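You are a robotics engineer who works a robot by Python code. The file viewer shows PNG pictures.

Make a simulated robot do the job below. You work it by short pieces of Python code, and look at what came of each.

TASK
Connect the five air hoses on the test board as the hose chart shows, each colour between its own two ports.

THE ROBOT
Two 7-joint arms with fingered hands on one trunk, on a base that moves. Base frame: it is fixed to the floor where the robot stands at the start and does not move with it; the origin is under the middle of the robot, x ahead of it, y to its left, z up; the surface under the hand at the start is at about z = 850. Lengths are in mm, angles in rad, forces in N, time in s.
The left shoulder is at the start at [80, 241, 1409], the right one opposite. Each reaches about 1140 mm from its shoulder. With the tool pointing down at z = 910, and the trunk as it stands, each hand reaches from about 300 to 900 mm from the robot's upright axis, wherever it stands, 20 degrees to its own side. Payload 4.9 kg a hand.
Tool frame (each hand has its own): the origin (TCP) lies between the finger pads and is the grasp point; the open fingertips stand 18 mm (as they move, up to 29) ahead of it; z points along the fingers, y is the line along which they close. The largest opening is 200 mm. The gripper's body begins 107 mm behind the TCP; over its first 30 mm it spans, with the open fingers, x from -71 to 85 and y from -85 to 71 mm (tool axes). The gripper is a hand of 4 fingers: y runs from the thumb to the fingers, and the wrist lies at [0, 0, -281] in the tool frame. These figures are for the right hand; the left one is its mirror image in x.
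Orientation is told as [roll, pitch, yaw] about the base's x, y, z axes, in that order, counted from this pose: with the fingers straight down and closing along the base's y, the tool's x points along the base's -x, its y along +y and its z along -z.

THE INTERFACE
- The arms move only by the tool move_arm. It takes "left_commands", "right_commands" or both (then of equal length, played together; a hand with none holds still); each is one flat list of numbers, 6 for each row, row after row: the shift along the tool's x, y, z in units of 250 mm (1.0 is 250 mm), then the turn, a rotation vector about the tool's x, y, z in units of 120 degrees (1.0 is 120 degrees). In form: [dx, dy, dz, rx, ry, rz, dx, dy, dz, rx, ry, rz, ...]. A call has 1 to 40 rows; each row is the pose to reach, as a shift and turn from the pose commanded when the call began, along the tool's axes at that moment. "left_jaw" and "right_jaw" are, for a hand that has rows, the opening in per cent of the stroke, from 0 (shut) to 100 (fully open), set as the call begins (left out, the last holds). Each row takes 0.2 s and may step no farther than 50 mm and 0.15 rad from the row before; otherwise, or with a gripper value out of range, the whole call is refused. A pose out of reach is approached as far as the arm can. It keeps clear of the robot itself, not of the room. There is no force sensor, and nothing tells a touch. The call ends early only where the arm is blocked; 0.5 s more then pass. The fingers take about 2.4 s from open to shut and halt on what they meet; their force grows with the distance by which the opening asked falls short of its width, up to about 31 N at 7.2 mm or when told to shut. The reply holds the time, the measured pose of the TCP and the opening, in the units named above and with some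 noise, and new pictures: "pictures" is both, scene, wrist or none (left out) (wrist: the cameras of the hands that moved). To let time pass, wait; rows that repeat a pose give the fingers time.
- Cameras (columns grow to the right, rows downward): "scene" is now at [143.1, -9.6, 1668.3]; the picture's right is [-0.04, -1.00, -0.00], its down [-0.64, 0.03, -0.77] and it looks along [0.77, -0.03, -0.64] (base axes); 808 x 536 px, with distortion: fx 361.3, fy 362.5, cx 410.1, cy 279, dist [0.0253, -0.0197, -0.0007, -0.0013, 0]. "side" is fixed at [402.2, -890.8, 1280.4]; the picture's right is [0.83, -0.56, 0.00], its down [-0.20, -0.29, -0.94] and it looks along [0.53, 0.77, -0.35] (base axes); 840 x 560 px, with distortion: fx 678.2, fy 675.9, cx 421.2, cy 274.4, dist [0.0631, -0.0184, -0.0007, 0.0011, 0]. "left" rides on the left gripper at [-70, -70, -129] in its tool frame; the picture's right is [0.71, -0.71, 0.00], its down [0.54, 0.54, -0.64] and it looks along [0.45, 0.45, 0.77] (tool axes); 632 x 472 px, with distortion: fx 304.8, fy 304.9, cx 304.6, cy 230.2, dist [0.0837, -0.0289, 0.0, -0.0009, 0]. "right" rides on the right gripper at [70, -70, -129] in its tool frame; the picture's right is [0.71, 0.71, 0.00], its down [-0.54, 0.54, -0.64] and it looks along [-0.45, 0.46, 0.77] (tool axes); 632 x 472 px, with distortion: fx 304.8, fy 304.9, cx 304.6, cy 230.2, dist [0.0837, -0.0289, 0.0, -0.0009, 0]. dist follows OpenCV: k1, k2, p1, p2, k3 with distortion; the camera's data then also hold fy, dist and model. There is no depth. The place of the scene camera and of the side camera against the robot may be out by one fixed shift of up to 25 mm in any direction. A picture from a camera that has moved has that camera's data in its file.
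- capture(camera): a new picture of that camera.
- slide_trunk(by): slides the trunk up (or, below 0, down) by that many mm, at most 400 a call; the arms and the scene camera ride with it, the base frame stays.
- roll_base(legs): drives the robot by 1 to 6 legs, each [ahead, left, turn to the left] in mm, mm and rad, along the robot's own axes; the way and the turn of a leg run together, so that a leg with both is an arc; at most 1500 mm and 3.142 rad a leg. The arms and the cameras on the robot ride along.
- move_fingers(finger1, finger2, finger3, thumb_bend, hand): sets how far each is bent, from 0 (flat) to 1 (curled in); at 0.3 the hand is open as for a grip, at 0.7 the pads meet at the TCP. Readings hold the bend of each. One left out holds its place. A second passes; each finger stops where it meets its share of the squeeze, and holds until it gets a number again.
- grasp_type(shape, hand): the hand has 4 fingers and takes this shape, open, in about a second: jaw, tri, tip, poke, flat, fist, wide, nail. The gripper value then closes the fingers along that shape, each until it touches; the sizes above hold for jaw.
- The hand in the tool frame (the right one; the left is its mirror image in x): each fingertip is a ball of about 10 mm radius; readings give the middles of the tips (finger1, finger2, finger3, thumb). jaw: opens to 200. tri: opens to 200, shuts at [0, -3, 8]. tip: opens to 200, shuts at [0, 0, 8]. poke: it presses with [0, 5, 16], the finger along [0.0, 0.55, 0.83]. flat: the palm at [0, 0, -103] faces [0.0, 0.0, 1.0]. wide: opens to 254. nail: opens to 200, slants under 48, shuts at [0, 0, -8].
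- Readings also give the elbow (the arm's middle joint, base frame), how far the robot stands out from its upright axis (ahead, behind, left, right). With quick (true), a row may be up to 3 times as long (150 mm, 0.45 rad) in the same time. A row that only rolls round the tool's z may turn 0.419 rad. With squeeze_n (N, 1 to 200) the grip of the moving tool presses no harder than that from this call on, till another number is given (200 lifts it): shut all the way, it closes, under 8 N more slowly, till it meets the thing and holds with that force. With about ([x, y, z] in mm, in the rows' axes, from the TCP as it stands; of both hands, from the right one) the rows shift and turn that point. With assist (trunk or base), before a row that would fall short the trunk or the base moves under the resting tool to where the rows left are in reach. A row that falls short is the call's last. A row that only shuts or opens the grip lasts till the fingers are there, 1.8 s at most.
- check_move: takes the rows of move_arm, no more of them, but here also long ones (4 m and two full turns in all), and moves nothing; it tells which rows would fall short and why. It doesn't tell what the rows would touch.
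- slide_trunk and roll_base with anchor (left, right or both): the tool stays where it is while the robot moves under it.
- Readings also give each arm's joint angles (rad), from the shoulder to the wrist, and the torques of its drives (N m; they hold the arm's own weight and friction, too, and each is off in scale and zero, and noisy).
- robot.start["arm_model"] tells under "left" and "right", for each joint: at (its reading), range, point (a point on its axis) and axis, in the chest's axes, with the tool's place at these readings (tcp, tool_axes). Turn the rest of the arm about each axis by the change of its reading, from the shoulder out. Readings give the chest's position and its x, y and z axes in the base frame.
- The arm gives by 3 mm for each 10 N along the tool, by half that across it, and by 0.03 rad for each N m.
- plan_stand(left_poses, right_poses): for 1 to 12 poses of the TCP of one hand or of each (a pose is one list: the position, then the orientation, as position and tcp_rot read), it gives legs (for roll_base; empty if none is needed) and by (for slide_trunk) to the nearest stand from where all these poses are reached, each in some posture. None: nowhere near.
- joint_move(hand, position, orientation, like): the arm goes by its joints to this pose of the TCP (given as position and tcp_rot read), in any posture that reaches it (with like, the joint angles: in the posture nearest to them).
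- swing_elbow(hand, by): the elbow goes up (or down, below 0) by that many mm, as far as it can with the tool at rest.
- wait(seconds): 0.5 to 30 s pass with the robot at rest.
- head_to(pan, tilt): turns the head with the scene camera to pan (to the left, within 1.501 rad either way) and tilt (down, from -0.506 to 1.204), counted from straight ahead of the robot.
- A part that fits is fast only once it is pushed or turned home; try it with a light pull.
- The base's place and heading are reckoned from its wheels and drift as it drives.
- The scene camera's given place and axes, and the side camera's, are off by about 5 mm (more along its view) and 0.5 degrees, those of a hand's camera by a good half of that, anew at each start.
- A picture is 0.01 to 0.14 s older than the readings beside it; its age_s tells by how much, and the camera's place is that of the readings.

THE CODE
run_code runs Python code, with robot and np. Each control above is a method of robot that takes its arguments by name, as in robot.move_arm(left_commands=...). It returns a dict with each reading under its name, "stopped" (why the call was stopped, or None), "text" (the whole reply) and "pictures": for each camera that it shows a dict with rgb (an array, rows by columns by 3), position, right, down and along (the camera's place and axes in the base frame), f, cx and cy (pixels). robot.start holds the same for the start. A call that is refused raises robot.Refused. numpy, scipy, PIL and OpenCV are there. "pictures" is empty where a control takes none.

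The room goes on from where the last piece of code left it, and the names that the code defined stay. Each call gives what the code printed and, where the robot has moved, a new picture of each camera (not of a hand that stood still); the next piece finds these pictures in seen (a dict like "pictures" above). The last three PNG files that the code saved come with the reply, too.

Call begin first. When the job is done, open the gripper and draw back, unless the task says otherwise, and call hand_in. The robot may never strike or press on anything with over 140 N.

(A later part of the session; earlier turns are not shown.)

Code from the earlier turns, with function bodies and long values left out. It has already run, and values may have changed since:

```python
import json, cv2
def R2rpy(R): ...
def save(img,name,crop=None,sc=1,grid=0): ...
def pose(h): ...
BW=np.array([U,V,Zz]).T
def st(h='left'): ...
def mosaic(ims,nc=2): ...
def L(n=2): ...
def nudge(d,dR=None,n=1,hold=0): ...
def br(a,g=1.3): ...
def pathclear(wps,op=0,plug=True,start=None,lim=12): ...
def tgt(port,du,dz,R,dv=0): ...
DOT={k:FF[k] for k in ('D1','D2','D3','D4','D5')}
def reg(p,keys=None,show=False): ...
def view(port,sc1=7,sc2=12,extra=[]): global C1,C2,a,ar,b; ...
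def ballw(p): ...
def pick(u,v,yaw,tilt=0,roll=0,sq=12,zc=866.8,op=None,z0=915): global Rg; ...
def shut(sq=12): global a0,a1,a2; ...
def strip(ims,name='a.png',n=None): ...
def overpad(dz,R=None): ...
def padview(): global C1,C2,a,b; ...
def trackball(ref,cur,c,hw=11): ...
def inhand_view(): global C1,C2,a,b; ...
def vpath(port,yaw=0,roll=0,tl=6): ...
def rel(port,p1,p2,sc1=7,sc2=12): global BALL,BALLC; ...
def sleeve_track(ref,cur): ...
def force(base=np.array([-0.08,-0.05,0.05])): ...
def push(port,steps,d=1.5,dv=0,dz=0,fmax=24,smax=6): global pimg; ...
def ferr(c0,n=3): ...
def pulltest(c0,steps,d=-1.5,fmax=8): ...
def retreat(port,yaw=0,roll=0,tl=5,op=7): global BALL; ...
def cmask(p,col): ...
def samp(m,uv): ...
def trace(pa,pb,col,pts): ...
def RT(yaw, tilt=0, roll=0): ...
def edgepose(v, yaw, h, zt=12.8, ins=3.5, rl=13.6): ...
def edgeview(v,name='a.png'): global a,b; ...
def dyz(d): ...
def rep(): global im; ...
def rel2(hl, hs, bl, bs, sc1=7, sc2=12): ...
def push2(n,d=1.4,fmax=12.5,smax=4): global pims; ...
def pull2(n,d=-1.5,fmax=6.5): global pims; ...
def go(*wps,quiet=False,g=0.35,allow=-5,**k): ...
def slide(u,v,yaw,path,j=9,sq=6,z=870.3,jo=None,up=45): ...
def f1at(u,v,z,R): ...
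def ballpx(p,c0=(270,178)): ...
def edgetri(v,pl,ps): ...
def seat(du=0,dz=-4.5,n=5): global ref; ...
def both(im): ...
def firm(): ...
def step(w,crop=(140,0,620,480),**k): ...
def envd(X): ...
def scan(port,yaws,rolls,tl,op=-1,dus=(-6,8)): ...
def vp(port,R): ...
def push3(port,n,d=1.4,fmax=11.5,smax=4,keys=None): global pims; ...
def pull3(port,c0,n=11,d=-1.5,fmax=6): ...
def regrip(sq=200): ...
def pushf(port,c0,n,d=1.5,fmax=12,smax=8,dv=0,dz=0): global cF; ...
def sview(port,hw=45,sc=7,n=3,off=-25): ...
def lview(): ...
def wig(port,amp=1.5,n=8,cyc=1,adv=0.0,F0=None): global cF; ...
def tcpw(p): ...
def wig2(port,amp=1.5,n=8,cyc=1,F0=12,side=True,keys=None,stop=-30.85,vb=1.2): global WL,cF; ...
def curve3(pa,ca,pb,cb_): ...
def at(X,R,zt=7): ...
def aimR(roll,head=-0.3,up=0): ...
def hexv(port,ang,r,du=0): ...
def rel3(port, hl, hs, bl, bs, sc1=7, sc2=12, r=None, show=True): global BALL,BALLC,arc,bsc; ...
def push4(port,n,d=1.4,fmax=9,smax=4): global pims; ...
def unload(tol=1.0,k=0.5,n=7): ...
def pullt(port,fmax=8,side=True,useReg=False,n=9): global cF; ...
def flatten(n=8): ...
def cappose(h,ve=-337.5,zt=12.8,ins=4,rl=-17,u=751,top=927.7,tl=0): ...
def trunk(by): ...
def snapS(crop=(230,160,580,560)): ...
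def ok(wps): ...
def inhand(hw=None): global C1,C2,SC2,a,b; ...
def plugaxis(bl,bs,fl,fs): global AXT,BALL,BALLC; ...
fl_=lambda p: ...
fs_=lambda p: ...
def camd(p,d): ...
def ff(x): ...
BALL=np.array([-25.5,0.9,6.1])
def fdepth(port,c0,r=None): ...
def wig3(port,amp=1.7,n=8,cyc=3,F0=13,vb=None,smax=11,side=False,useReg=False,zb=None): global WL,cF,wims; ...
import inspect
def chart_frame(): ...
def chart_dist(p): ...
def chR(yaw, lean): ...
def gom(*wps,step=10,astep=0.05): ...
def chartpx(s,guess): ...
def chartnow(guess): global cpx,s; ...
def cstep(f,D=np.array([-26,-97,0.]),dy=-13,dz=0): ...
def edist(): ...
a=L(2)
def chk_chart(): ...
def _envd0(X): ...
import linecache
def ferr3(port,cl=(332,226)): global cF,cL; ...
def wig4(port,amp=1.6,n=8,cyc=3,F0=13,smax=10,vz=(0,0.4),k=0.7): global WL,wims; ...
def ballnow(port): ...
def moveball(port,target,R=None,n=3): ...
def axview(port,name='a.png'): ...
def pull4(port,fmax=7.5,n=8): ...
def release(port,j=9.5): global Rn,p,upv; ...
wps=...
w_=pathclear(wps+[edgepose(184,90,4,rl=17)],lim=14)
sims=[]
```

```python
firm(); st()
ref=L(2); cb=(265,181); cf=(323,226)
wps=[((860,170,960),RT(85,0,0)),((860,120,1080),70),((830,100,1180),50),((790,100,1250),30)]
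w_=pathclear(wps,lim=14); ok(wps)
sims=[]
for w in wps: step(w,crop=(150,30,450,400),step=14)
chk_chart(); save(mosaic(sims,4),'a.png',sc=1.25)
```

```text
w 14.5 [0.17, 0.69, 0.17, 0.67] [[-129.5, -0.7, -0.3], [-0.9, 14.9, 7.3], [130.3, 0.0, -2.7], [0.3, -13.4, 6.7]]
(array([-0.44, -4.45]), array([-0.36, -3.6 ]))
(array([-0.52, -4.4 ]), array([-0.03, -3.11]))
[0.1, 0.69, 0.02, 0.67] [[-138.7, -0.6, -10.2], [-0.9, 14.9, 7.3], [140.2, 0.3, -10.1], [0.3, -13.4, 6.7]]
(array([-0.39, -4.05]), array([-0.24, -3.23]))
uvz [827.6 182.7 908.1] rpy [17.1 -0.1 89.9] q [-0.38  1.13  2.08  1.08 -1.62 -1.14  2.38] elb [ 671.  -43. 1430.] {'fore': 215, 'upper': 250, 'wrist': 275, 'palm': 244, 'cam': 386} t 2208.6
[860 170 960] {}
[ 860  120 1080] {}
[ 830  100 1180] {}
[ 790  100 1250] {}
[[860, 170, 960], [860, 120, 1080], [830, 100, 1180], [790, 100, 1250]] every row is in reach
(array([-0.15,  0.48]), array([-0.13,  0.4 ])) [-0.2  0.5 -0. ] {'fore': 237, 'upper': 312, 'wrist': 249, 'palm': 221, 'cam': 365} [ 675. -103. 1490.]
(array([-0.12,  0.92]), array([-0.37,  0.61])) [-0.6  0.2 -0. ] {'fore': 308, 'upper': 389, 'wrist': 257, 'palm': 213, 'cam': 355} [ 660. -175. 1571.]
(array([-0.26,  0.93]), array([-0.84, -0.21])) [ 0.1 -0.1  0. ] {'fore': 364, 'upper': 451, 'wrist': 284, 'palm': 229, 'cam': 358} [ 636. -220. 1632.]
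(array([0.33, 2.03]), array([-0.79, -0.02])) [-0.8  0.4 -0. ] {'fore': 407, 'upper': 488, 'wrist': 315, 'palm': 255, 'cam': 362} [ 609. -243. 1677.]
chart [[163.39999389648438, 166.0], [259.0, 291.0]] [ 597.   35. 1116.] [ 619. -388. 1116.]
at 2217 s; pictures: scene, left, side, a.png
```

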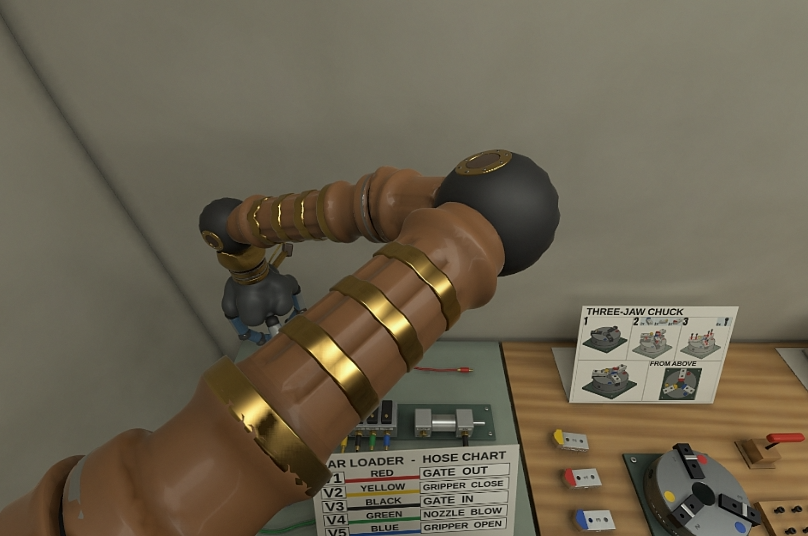

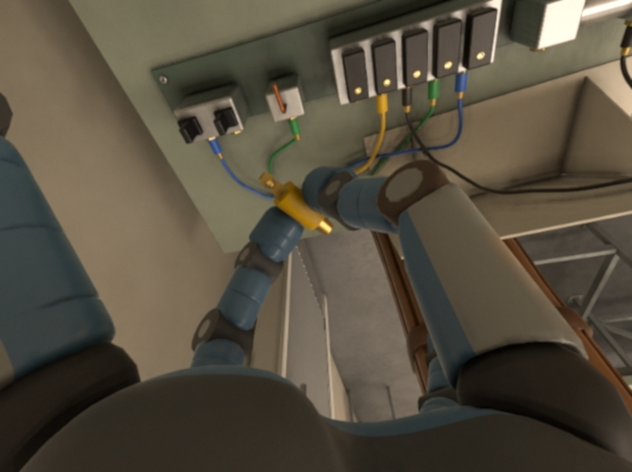

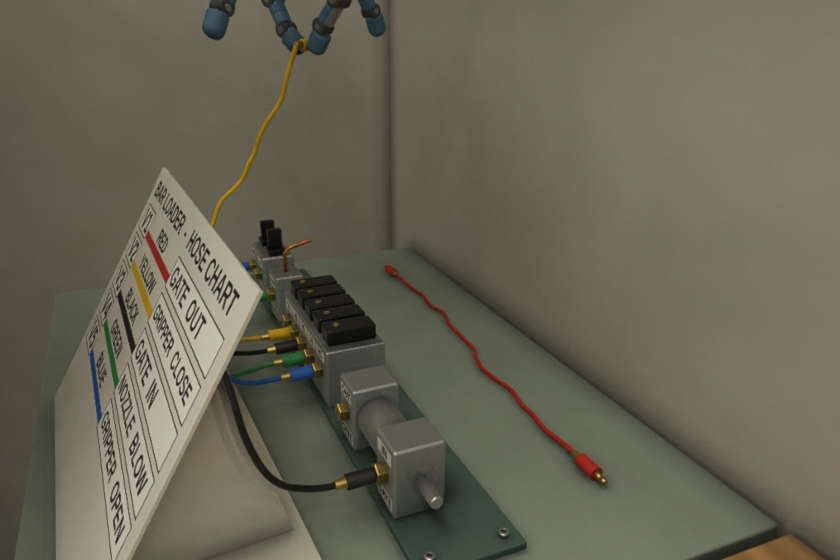

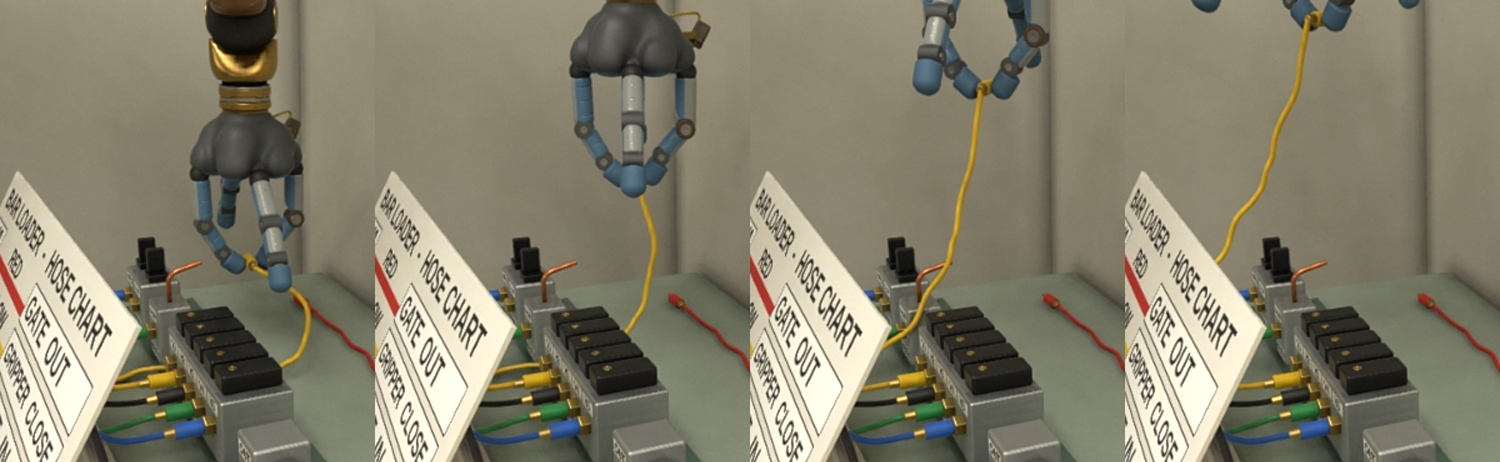

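```python
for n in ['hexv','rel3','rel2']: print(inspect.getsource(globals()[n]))
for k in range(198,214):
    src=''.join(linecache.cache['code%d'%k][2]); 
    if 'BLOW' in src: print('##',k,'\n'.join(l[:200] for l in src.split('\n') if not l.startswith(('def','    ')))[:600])
sims=[]
for w in [((760,200,1210),10),((740,235,1120),0),((735,240,1050),0)]: step(w,crop=(100,100,400,400),step=14)
save(mosaic(sims,3),'b.png',sc=1.25); inhand()
```

```text
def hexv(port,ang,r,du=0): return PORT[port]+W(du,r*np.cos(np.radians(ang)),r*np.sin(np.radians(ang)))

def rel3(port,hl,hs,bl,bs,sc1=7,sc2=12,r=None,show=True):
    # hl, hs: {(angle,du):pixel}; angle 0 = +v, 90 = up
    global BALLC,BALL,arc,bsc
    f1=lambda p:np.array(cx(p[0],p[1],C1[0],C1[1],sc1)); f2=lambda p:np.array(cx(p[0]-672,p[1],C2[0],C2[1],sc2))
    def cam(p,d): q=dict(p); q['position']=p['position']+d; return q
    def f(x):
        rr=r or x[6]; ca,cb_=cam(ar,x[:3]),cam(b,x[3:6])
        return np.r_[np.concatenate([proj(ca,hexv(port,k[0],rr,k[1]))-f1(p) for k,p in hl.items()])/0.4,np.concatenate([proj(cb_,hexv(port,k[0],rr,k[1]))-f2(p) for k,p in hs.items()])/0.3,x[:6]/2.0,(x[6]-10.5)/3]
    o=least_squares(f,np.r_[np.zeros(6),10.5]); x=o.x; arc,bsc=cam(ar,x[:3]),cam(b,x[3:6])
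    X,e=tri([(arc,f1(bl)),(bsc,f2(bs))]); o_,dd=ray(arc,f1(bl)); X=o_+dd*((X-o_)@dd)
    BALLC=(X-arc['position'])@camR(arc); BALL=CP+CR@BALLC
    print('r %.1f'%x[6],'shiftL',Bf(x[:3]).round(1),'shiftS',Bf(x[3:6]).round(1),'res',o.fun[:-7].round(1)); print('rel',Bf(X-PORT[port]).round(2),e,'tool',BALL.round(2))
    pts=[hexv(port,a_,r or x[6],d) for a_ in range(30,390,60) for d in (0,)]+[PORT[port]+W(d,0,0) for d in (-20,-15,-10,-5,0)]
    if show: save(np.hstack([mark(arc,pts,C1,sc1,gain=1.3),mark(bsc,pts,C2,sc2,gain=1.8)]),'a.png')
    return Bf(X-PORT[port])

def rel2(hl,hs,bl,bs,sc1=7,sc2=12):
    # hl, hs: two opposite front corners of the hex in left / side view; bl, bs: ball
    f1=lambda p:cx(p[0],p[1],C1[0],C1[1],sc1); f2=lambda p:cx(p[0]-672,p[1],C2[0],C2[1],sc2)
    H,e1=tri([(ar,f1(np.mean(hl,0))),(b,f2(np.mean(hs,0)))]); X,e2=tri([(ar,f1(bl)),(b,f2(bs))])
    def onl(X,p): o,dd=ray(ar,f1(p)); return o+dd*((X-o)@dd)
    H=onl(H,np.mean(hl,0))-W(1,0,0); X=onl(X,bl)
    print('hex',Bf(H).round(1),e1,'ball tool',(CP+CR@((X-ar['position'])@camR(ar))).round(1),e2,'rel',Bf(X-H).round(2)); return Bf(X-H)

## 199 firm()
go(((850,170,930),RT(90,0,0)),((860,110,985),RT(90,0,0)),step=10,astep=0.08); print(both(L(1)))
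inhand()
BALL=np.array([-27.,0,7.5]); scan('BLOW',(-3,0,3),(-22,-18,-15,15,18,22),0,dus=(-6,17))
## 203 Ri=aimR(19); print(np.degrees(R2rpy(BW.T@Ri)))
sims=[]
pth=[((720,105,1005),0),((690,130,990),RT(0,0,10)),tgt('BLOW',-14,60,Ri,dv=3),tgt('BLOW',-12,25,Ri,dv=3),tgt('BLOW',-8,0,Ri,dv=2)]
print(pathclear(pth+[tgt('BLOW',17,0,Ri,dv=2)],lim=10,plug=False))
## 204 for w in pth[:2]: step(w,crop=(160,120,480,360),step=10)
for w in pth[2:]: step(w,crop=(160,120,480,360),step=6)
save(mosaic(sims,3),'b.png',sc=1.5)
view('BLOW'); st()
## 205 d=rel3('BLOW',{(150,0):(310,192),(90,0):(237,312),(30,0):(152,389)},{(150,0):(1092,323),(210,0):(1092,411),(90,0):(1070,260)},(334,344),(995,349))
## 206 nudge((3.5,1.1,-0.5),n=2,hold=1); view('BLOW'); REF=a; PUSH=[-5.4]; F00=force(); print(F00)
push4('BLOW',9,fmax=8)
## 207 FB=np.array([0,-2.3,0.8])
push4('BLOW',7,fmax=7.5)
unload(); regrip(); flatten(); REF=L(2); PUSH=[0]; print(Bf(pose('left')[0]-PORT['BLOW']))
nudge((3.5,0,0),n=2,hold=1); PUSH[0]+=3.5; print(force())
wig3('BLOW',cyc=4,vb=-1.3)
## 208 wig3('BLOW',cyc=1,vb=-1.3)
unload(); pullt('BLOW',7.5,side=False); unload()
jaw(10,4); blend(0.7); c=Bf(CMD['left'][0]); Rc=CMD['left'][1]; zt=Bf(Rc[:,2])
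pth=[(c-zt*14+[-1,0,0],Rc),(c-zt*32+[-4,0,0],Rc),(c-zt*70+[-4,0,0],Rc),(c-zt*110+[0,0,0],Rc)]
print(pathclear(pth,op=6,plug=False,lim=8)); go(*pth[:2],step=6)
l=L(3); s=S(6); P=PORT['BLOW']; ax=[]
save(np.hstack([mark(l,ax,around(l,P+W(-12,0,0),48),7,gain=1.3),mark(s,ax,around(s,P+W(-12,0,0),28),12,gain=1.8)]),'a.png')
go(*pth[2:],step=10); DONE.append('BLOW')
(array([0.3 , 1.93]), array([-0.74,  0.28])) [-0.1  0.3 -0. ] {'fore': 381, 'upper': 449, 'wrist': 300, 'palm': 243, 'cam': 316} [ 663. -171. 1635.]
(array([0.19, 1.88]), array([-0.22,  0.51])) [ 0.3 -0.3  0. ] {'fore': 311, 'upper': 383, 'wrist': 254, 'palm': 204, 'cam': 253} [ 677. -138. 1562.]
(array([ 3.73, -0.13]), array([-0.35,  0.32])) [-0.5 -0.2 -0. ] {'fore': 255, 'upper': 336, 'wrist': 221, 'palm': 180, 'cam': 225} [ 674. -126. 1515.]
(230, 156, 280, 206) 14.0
at 2223 s; pictures: scene, left, side, b.png, a.png
```

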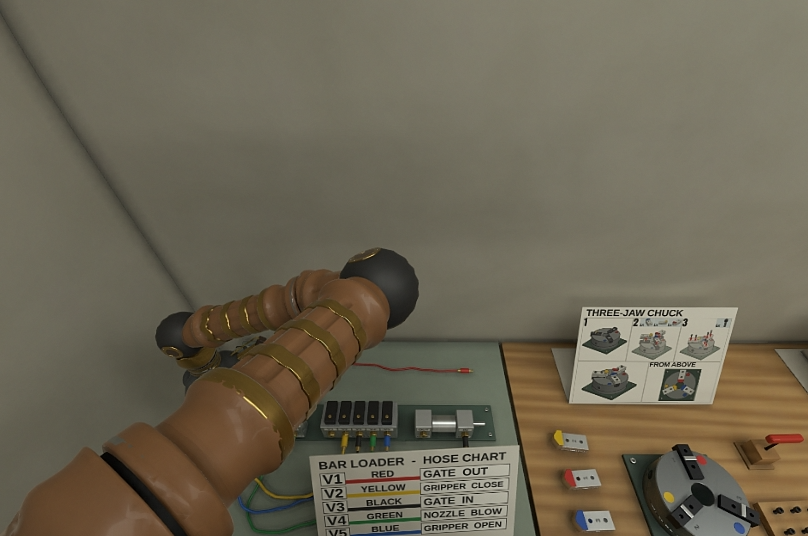

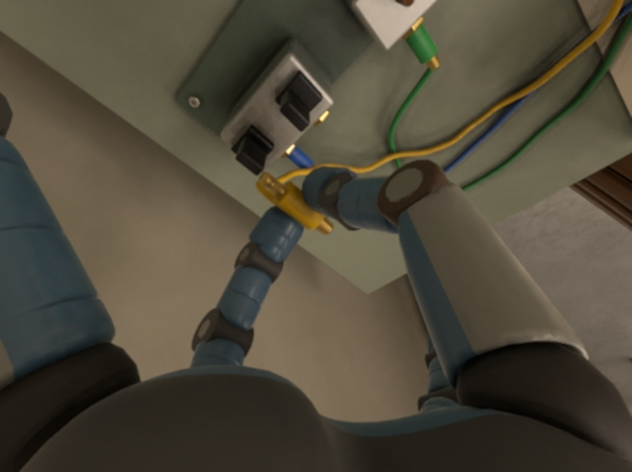

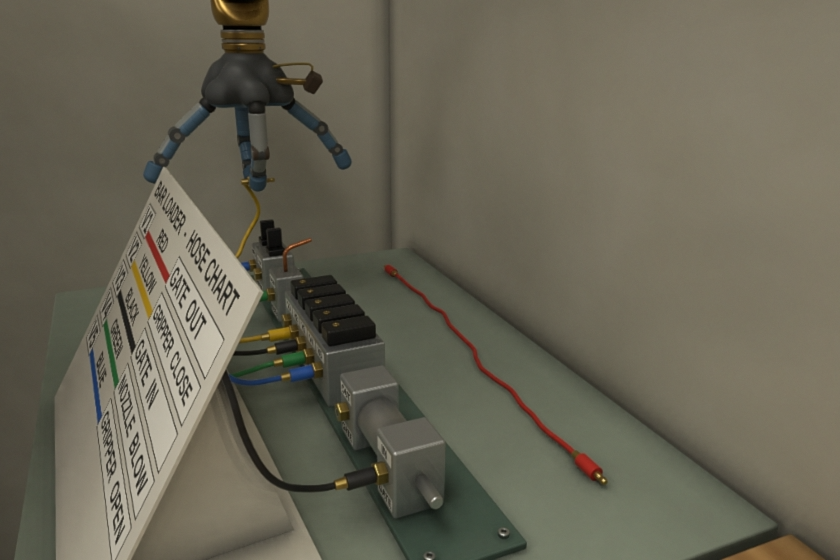

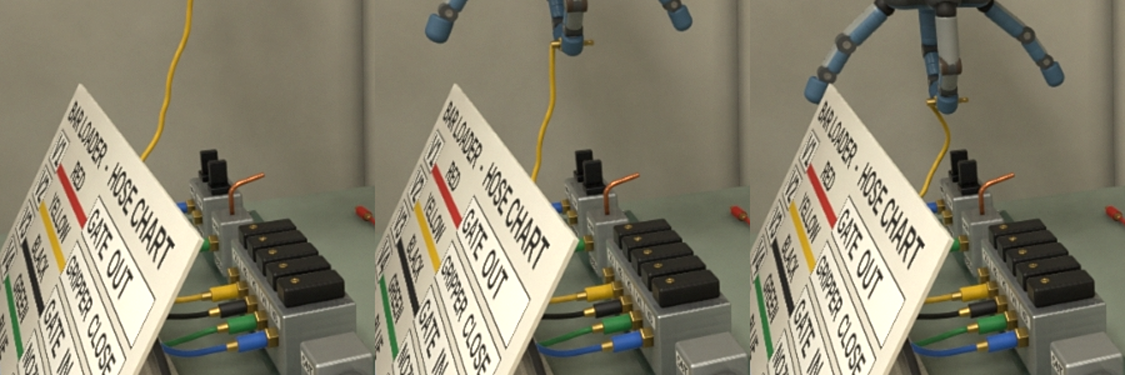

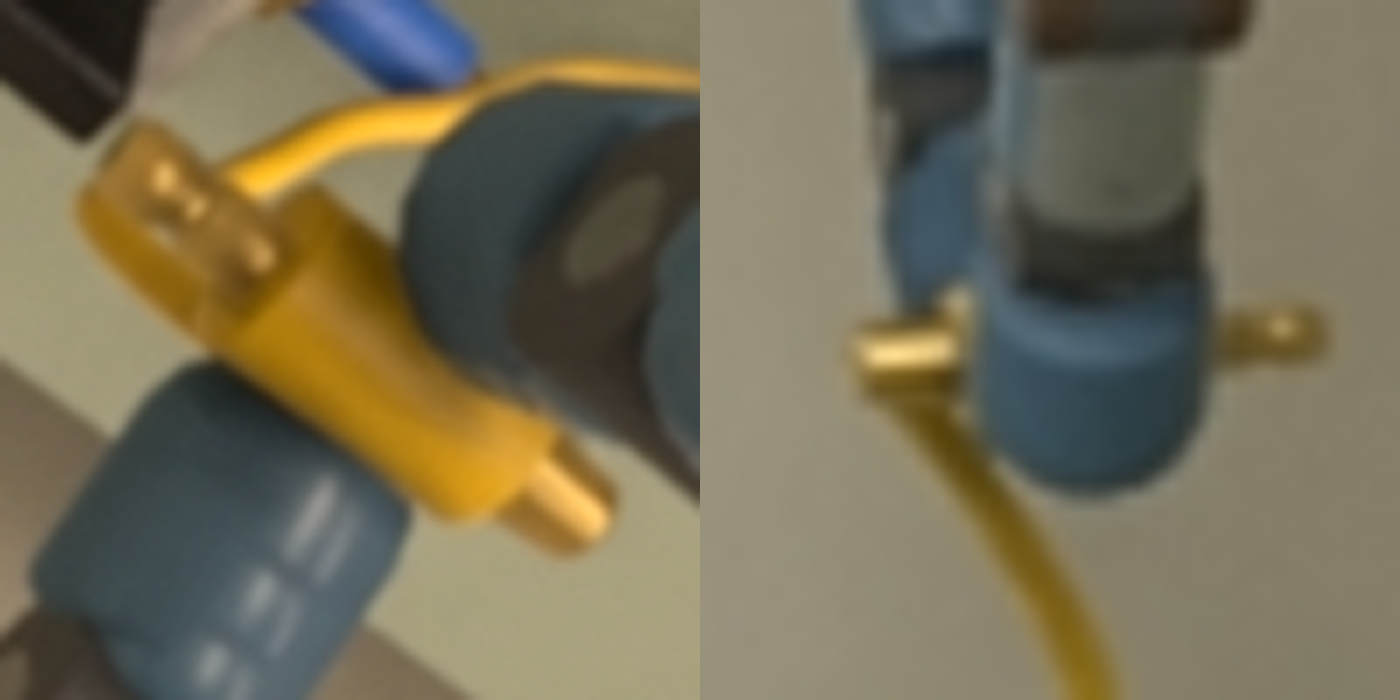

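```python
plugaxis((140,170),(1293,334),(558,493),(908,362))
scan('CLOSE',(-3,0,3),(-16,-12,-8,-4),0,dus=(-6,14))
wps=[((700,230,1150),0),((620,225,1170),0),((560,260,1130),0),((560,310,1060),0),((610,320,1000),0),((660,290,975),0)]
pathclear(wps,lim=30); ok(wps)
```

```text
[-27.15   1.55   7.64] [0.2, 0.2]
[15.69 -0.55  5.53] [0.8, 0.8]
len 42.9
pitch(up+) -2.8 yaw(+y) 2.8
-3 -16 {}
-3 -12 {}
-3 -8 {}
-3 -4 {}
0 -16 {}
0 -12 {}
0 -8 {}
0 -4 {}
3 -16 {}
3 -12 {}
3 -8 {}
3 -4 {}
[ 700  230 1150] {}
[ 620  225 1170] {}
[ 560  260 1130] {}
[ 560  310 1060] {}
[ 610  320 1000] {}
[660 290 975] {'f1-jawtop': 24.7}
[[700, 230, 1150], [620, 225, 1170], [560, 260, 1130], [560, 310, 1060], [610, 320, 1000], [660, 290, 975]] every row is in reach
at 2223 s; pictures: scene, side
```

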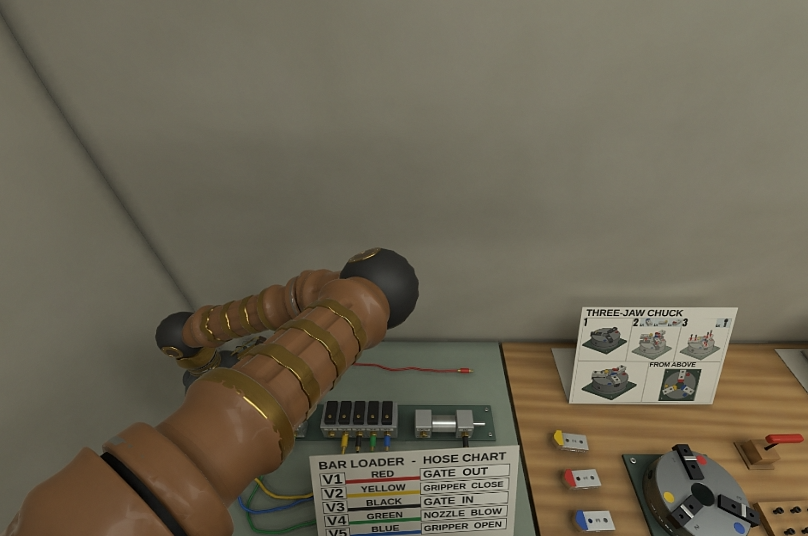

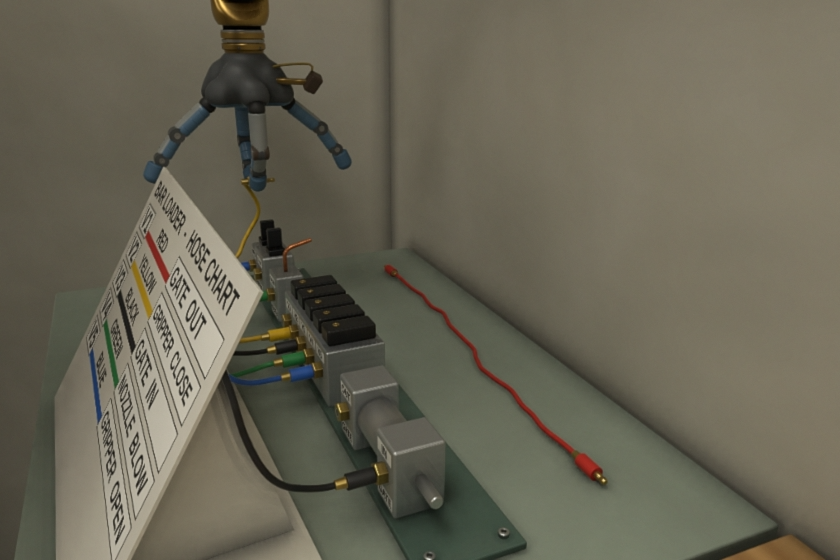

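```python
sims=[]; ls=[]
for w in wps[:4]:
    step(w,crop=(20,60,336,380),step=14); ls.append(cv2.resize(br(L(1)['rgb'],1.4),(316,236))); print(edist())
chk_chart(); save(np.vstack([mosaic(sims,4),mosaic(ls,4)]),'a.png',sc=1.2)
```

```text
(array([0.4 , 2.07]), array([-0.1 ,  0.38])) [-0.5 -0.9 -0. ] {'fore': 322, 'upper': 396, 'wrist': 252, 'palm': 199, 'cam': 239} [ 671. -155. 1576.]
467
(array([0.52, 2.14]), array([-0.04,  0.2 ])) [-0.4  0.1 -0. ] {'fore': 326, 'upper': 396, 'wrist': 248, 'palm': 191, 'cam': 209} [ 671. -162. 1578.]
458
(array([0.47, 2.09]), array([0.35, 0.74])) [-0.3 -0.2 -0. ] {'fore': 294, 'upper': 344, 'wrist': 250, 'palm': 199, 'cam': 189} [ 680. -116. 1523.]
506
(array([0.46, 2.04]), array([0.23, 0.48])) [0.1 0.  0. ] {'fore': 249, 'upper': 291, 'wrist': 258, 'palm': 217, 'cam': 195} [ 681.  -62. 1467.]
553
chart [[163.5, 166.0], [259.0, 291.0]] [ 598.   35. 1116.] [ 619. -388. 1116.]
at 2231 s; pictures: scene, left, side, a.png
```

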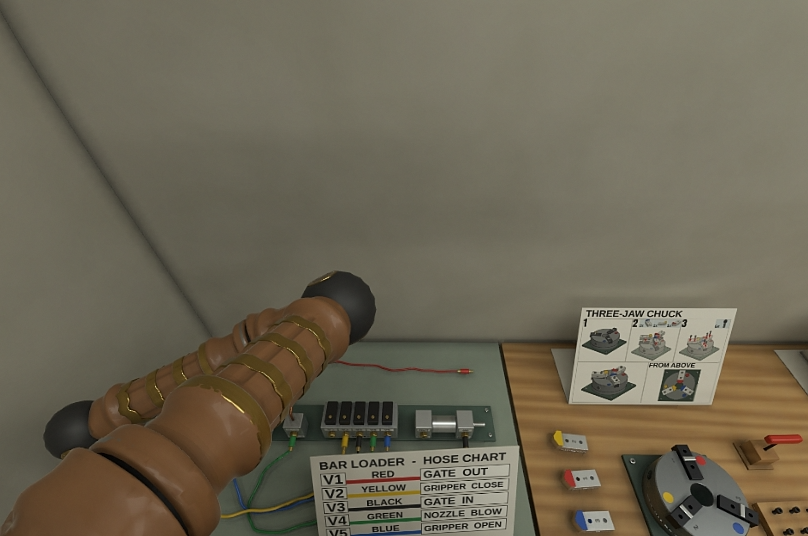

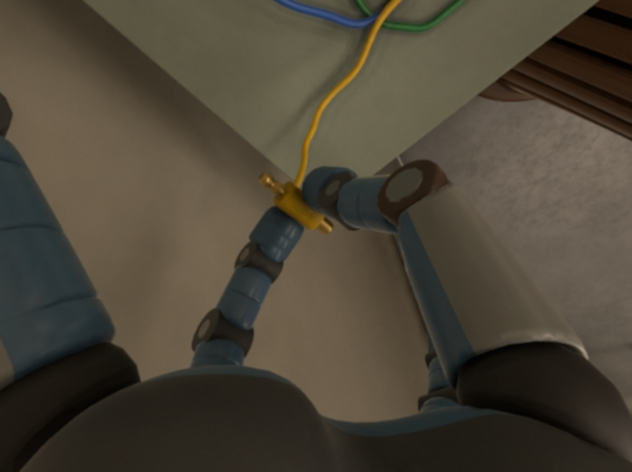

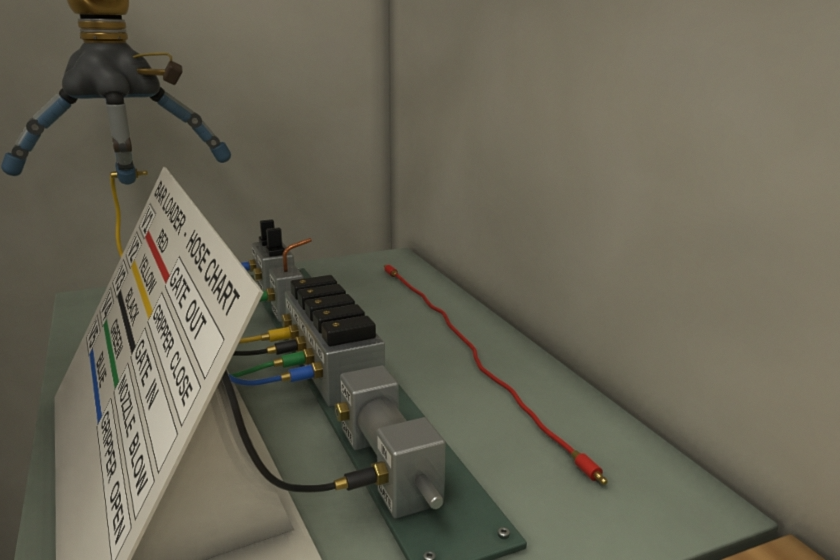

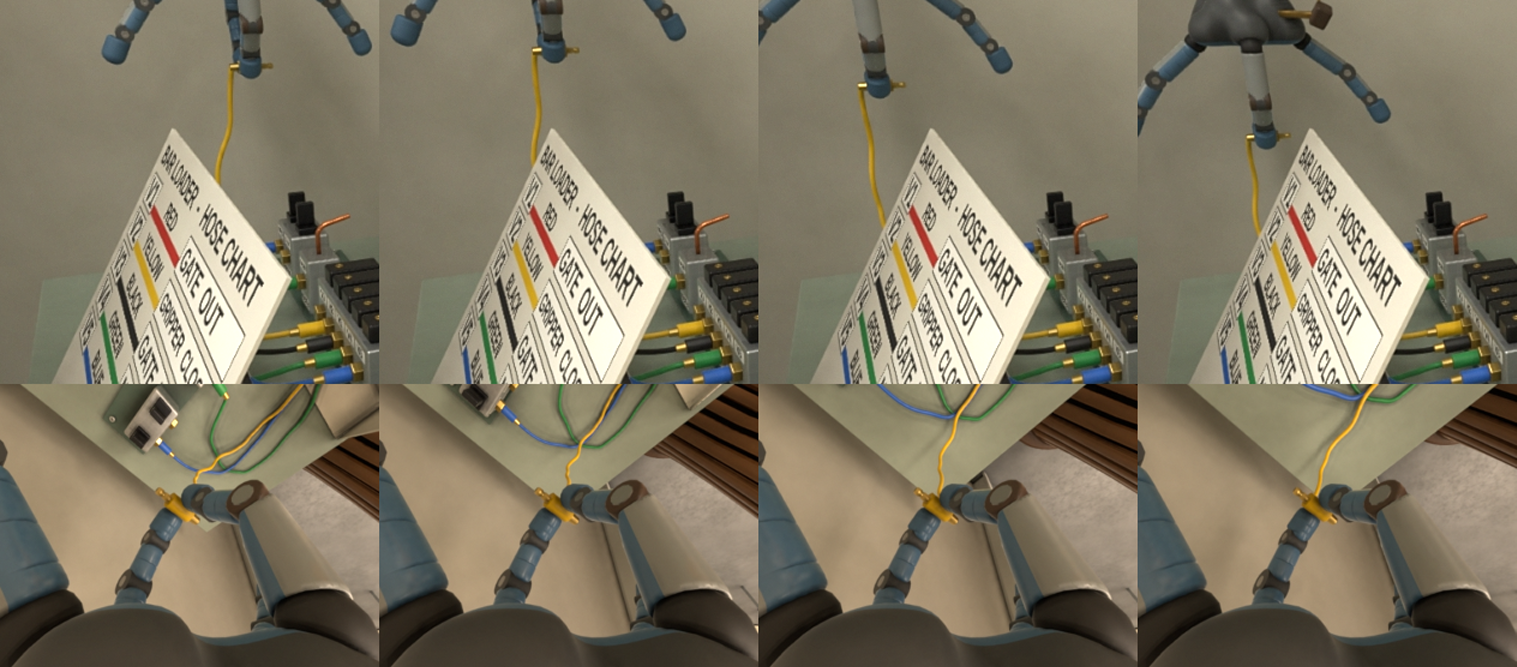

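```python
Ri=aimR(-8,head=0,up=0); print(np.degrees(R2rpy(BW.T@Ri)).round(1))
pth=[((610,320,1000),0),((665,290,985),RT(0,0,-3)),tgt('CLOSE',-16,65,Ri,dv=10),tgt('CLOSE',-12,30,Ri,dv=2),tgt('CLOSE',-8,10,Ri,dv=2)]
w_=pathclear(pth+[tgt('CLOSE',-8,0,Ri,dv=2),tgt('CLOSE',15,0,Ri,dv=2)],lim=10,plug=False)
sims=[]; ls=[]
for w in pth[:3]:
    step(w,crop=(100,120,416,356),step=12); ls.append(cv2.resize(br(L(1)['rgb'],1.4),(474,354)))
chk_chart(); save(mosaic(ls,3),'a.png'); save(mosaic(sims,3),'b.png',sc=1.5)
```

```text
[ 8.1 -2.4 -3.2]
[ 610  320 1000] {}
[665 290 985] {}
[675.6 239.4 966.9] {}
[679.6 231.4 931.9] {}
[683.6 231.4 911.9] {}
[683.6 231.4 901.9] {'f1-jawtop': 4.0, 'pinch-nbOPEN': 9.3}
[706.6 231.4 901.9] {'f1-jawtop': 6.9, 'pinch-nbOPEN': 7.8}
(array([0.33, 2.08]), array([-0.02, -0.  ])) [ 0.  -0.2  0. ] {'fore': 218, 'upper': 273, 'wrist': 248, 'palm': 215, 'cam': 204} [ 677.  -50. 1450.]
(array([0.23, 1.75]), array([0.29, 0.51])) [-0.   0.4  0. ] {'fore': 202, 'upper': 284, 'wrist': 216, 'palm': 186, 'cam': 198} [ 671.  -85. 1462.]
(array([-0.53, -0.07]), array([-0.03, -0.88])) [0.1 0.6 0.1] {'fore': 150, 'upper': 274, 'wrist': 151, 'palm': 129, 'cam': 152} [ 634. -153. 1457.]
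chart [[162.10000610351562, 165.60000610351562], [259.0, 291.0]] [ 596.   38. 1116.] [ 619. -388. 1116.]
at 2236 s; pictures: scene, left, side, a.png, b.png
```

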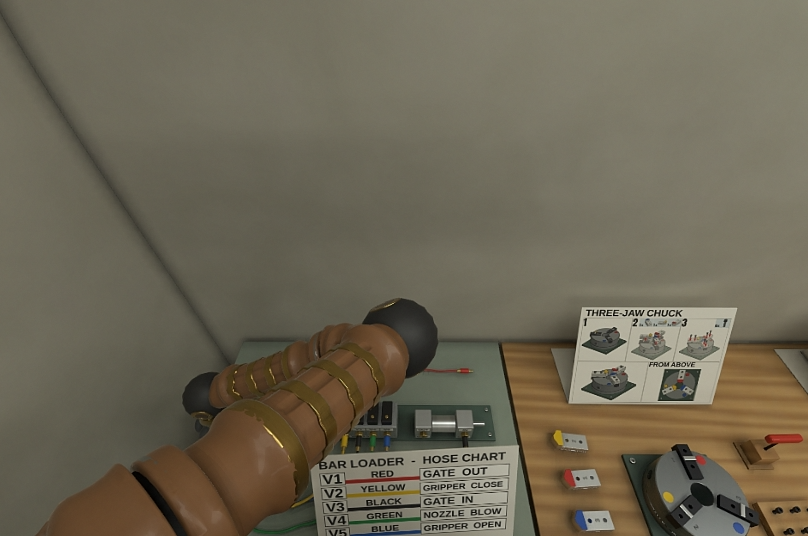

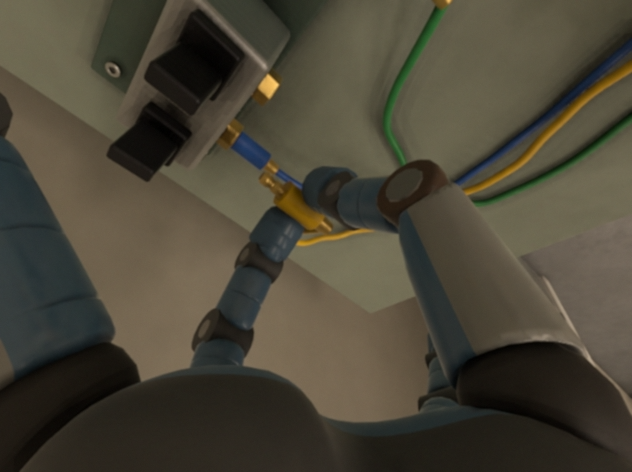

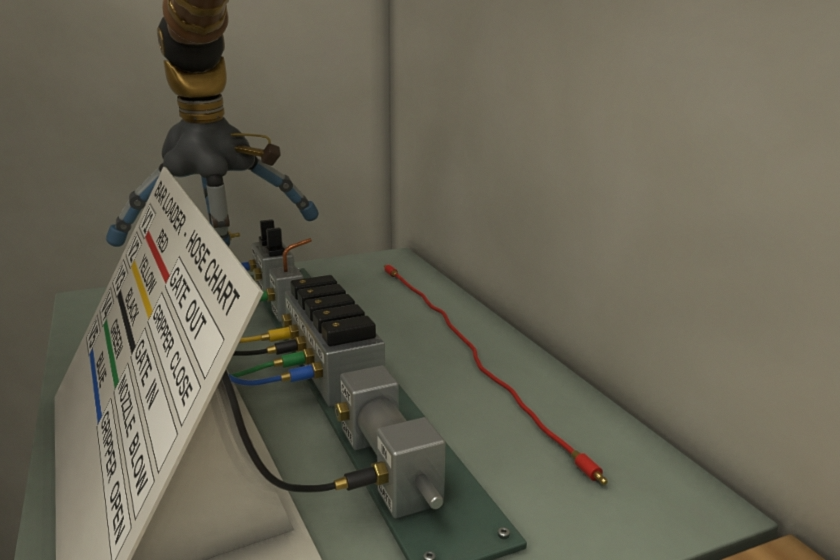

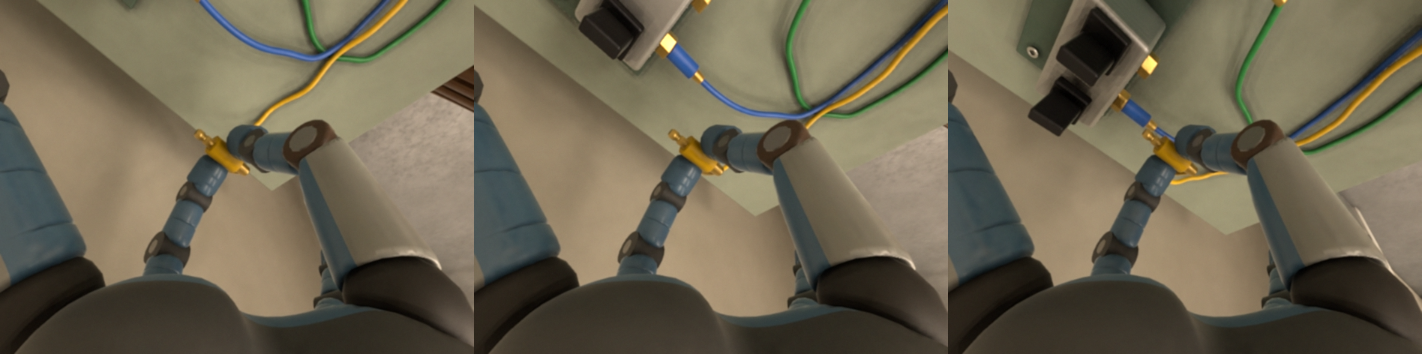

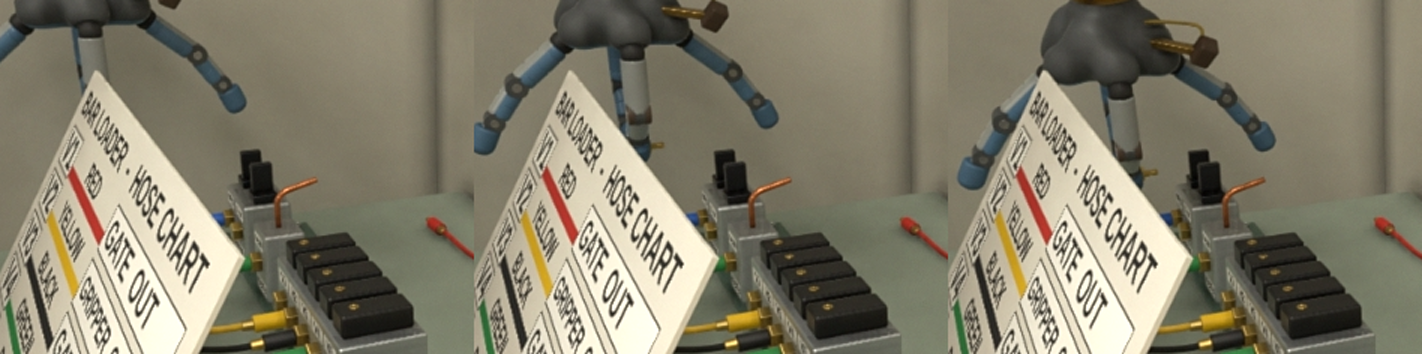

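```python
for w in pth[3:]+[tgt('CLOSE',-7,1,Ri,dv=2)]: step(w,step=8)
view('CLOSE',extra=[pose('left')[0]+pose('left')[1]@BALL]); st(); save(a,'b.png',sc=1.5)
```

```text
(array([0.52, 2.31]), array([-0.19,  0.84])) [-0.6  0.8  0.1] {'fore': 123, 'upper': 258, 'wrist': 139, 'palm': 130, 'cam': 160} [ 629. -142. 1446.]
(array([0.37, 2.  ]), array([-0.23,  0.39])) [0.4 1.  0.2] {'fore': 111, 'upper': 247, 'wrist': 138, 'palm': 136, 'cam': 171} [ 627. -140. 1429.]
(array([0.01, 1.1 ]), array([-0.4 ,  0.13])) [-0.2  0.3  0. ] {'fore': 103, 'upper': 240, 'wrist': 137, 'palm': 139, 'cam': 176} [ 627. -138. 1424.]
Traceback (most recent call last):
  File "code347", line 3, in <module>
    view('CLOSE',extra=[pose('left')[0]+pose('left')[1]@BALL]); st(); save(a,'b.png',sc=1.5)
    ~~~~^^^^^^^^^^^^^^^^^^^^^^^^^^^^^^^^^^^^^^^^^^^^^^^^^^^^^^
  File "code48", line 30, in view
    a=L(2);b=S(5);ar=reg(a,show=True); P=PORT[port]
                     ~~~^^^^^^^^^^^^^
  File "code48", line 14, in reg
    b=blob(p,uv,int(round(6.5*305/dist)),'brass')
  File "code18", line 7, in blob
    w=a[y0:y0+2*r+3,x0:x0+2*r+3]; Y,X=np.mgrid[y0:y0+2*r+3,x0:x0+2*r+3]
                                      ~~~~~~~~^^^^^^^^^^^^^^^^^^^^^^^^^
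ValueError: negative dimensions are not allowed
at 2240 s; pictures: scene, left, side
```

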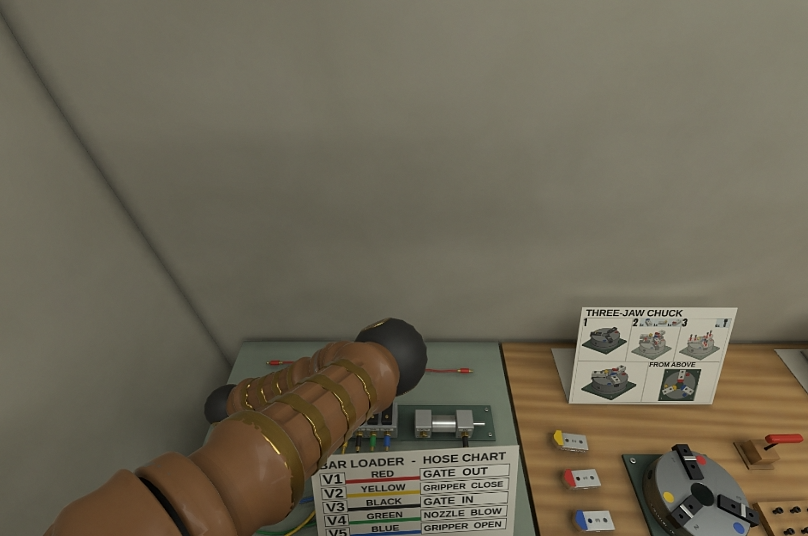

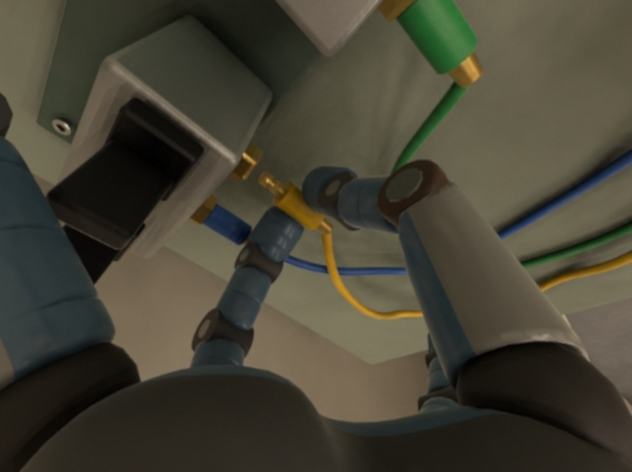

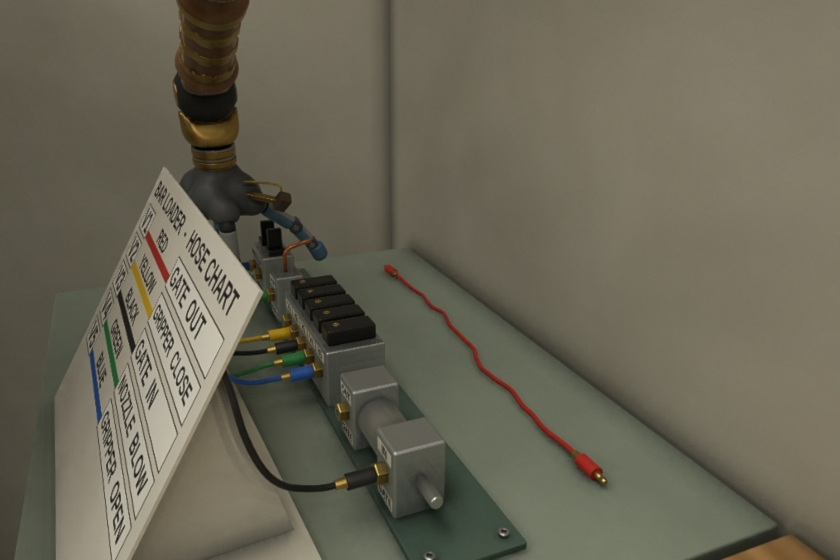

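```python
_reg0=reg
def reg(p,keys=None,show=False):
    ks=[k for k in (keys or DOT) if (DOT[k]-p['position'])@p['along']>40 and np.linalg.norm(DOT[k]-p['position'])<1.8*((DOT[k]-p['position'])@p['along'])]
    return _reg0(p,ks,show) if ks else p
view('CLOSE',extra=[pose('left')[0]+pose('left')[1]@BALL]); st(); print(list(DOT))
```

```text
(218, 128, 314, 224) (221, 247, 277, 303)
uvz [684.5 231.1 902.7] rpy [ 8.1 -2.5 -3. ] q [-0.62  1.14  2.35  1.77 -0.82 -0.86 -0.06] elb [ 627. -138. 1424.] {'fore': 103, 'upper': 240, 'wrist': 137, 'palm': 139, 'cam': 176} t 2239.7
['D1', 'D2', 'D3', 'D4', 'D5']
at 2240 s; pictures: a.png
```

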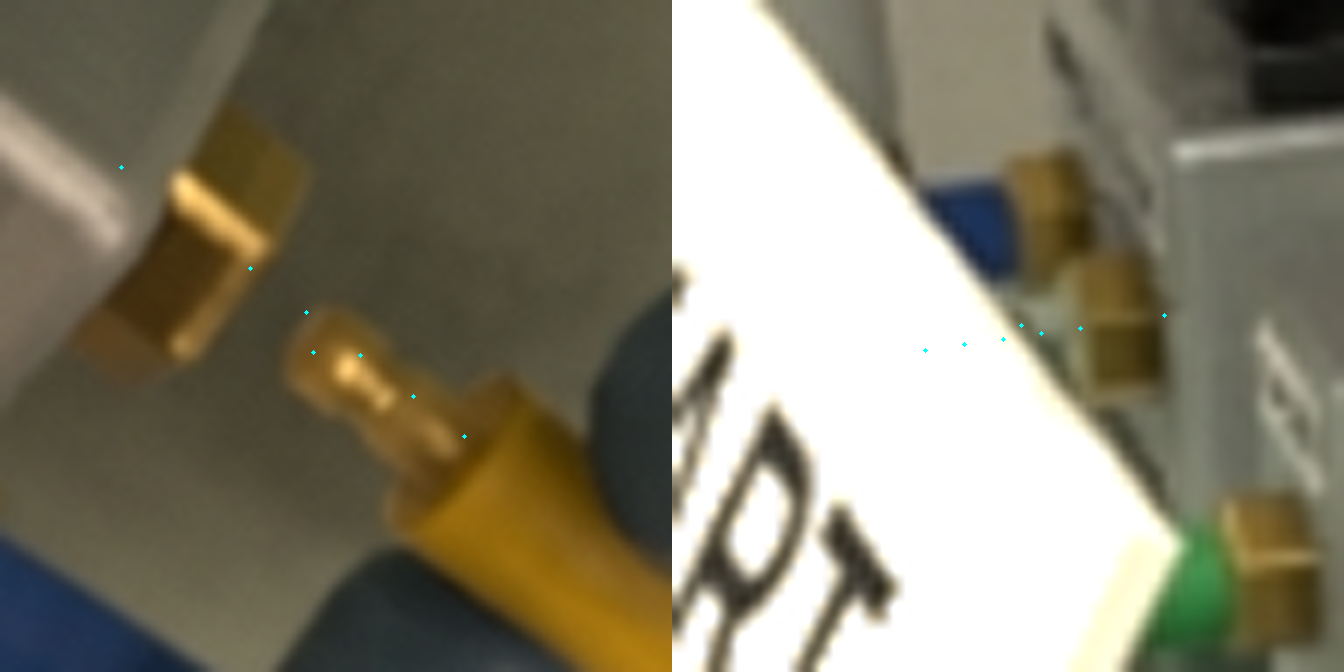

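```python
nudge((2.5,0,11),n=3,hold=2)
view('CLOSE',extra=[pose('left')[0]+pose('left')[1]@BALL]); st()
```

```text
(227, 119, 323, 215) (221, 247, 277, 303)
uvz [687.3 230.6 913.4] rpy [ 8.1 -2.5 -3. ] q [-0.63  1.16  2.34  1.8  -0.83 -0.87 -0.06] elb [ 627. -141. 1434.] {'fore': 113, 'upper': 248, 'wrist': 140, 'palm': 137, 'cam': 173} t 2240.8
at 2241 s; pictures: scene, left, side, a.png
```

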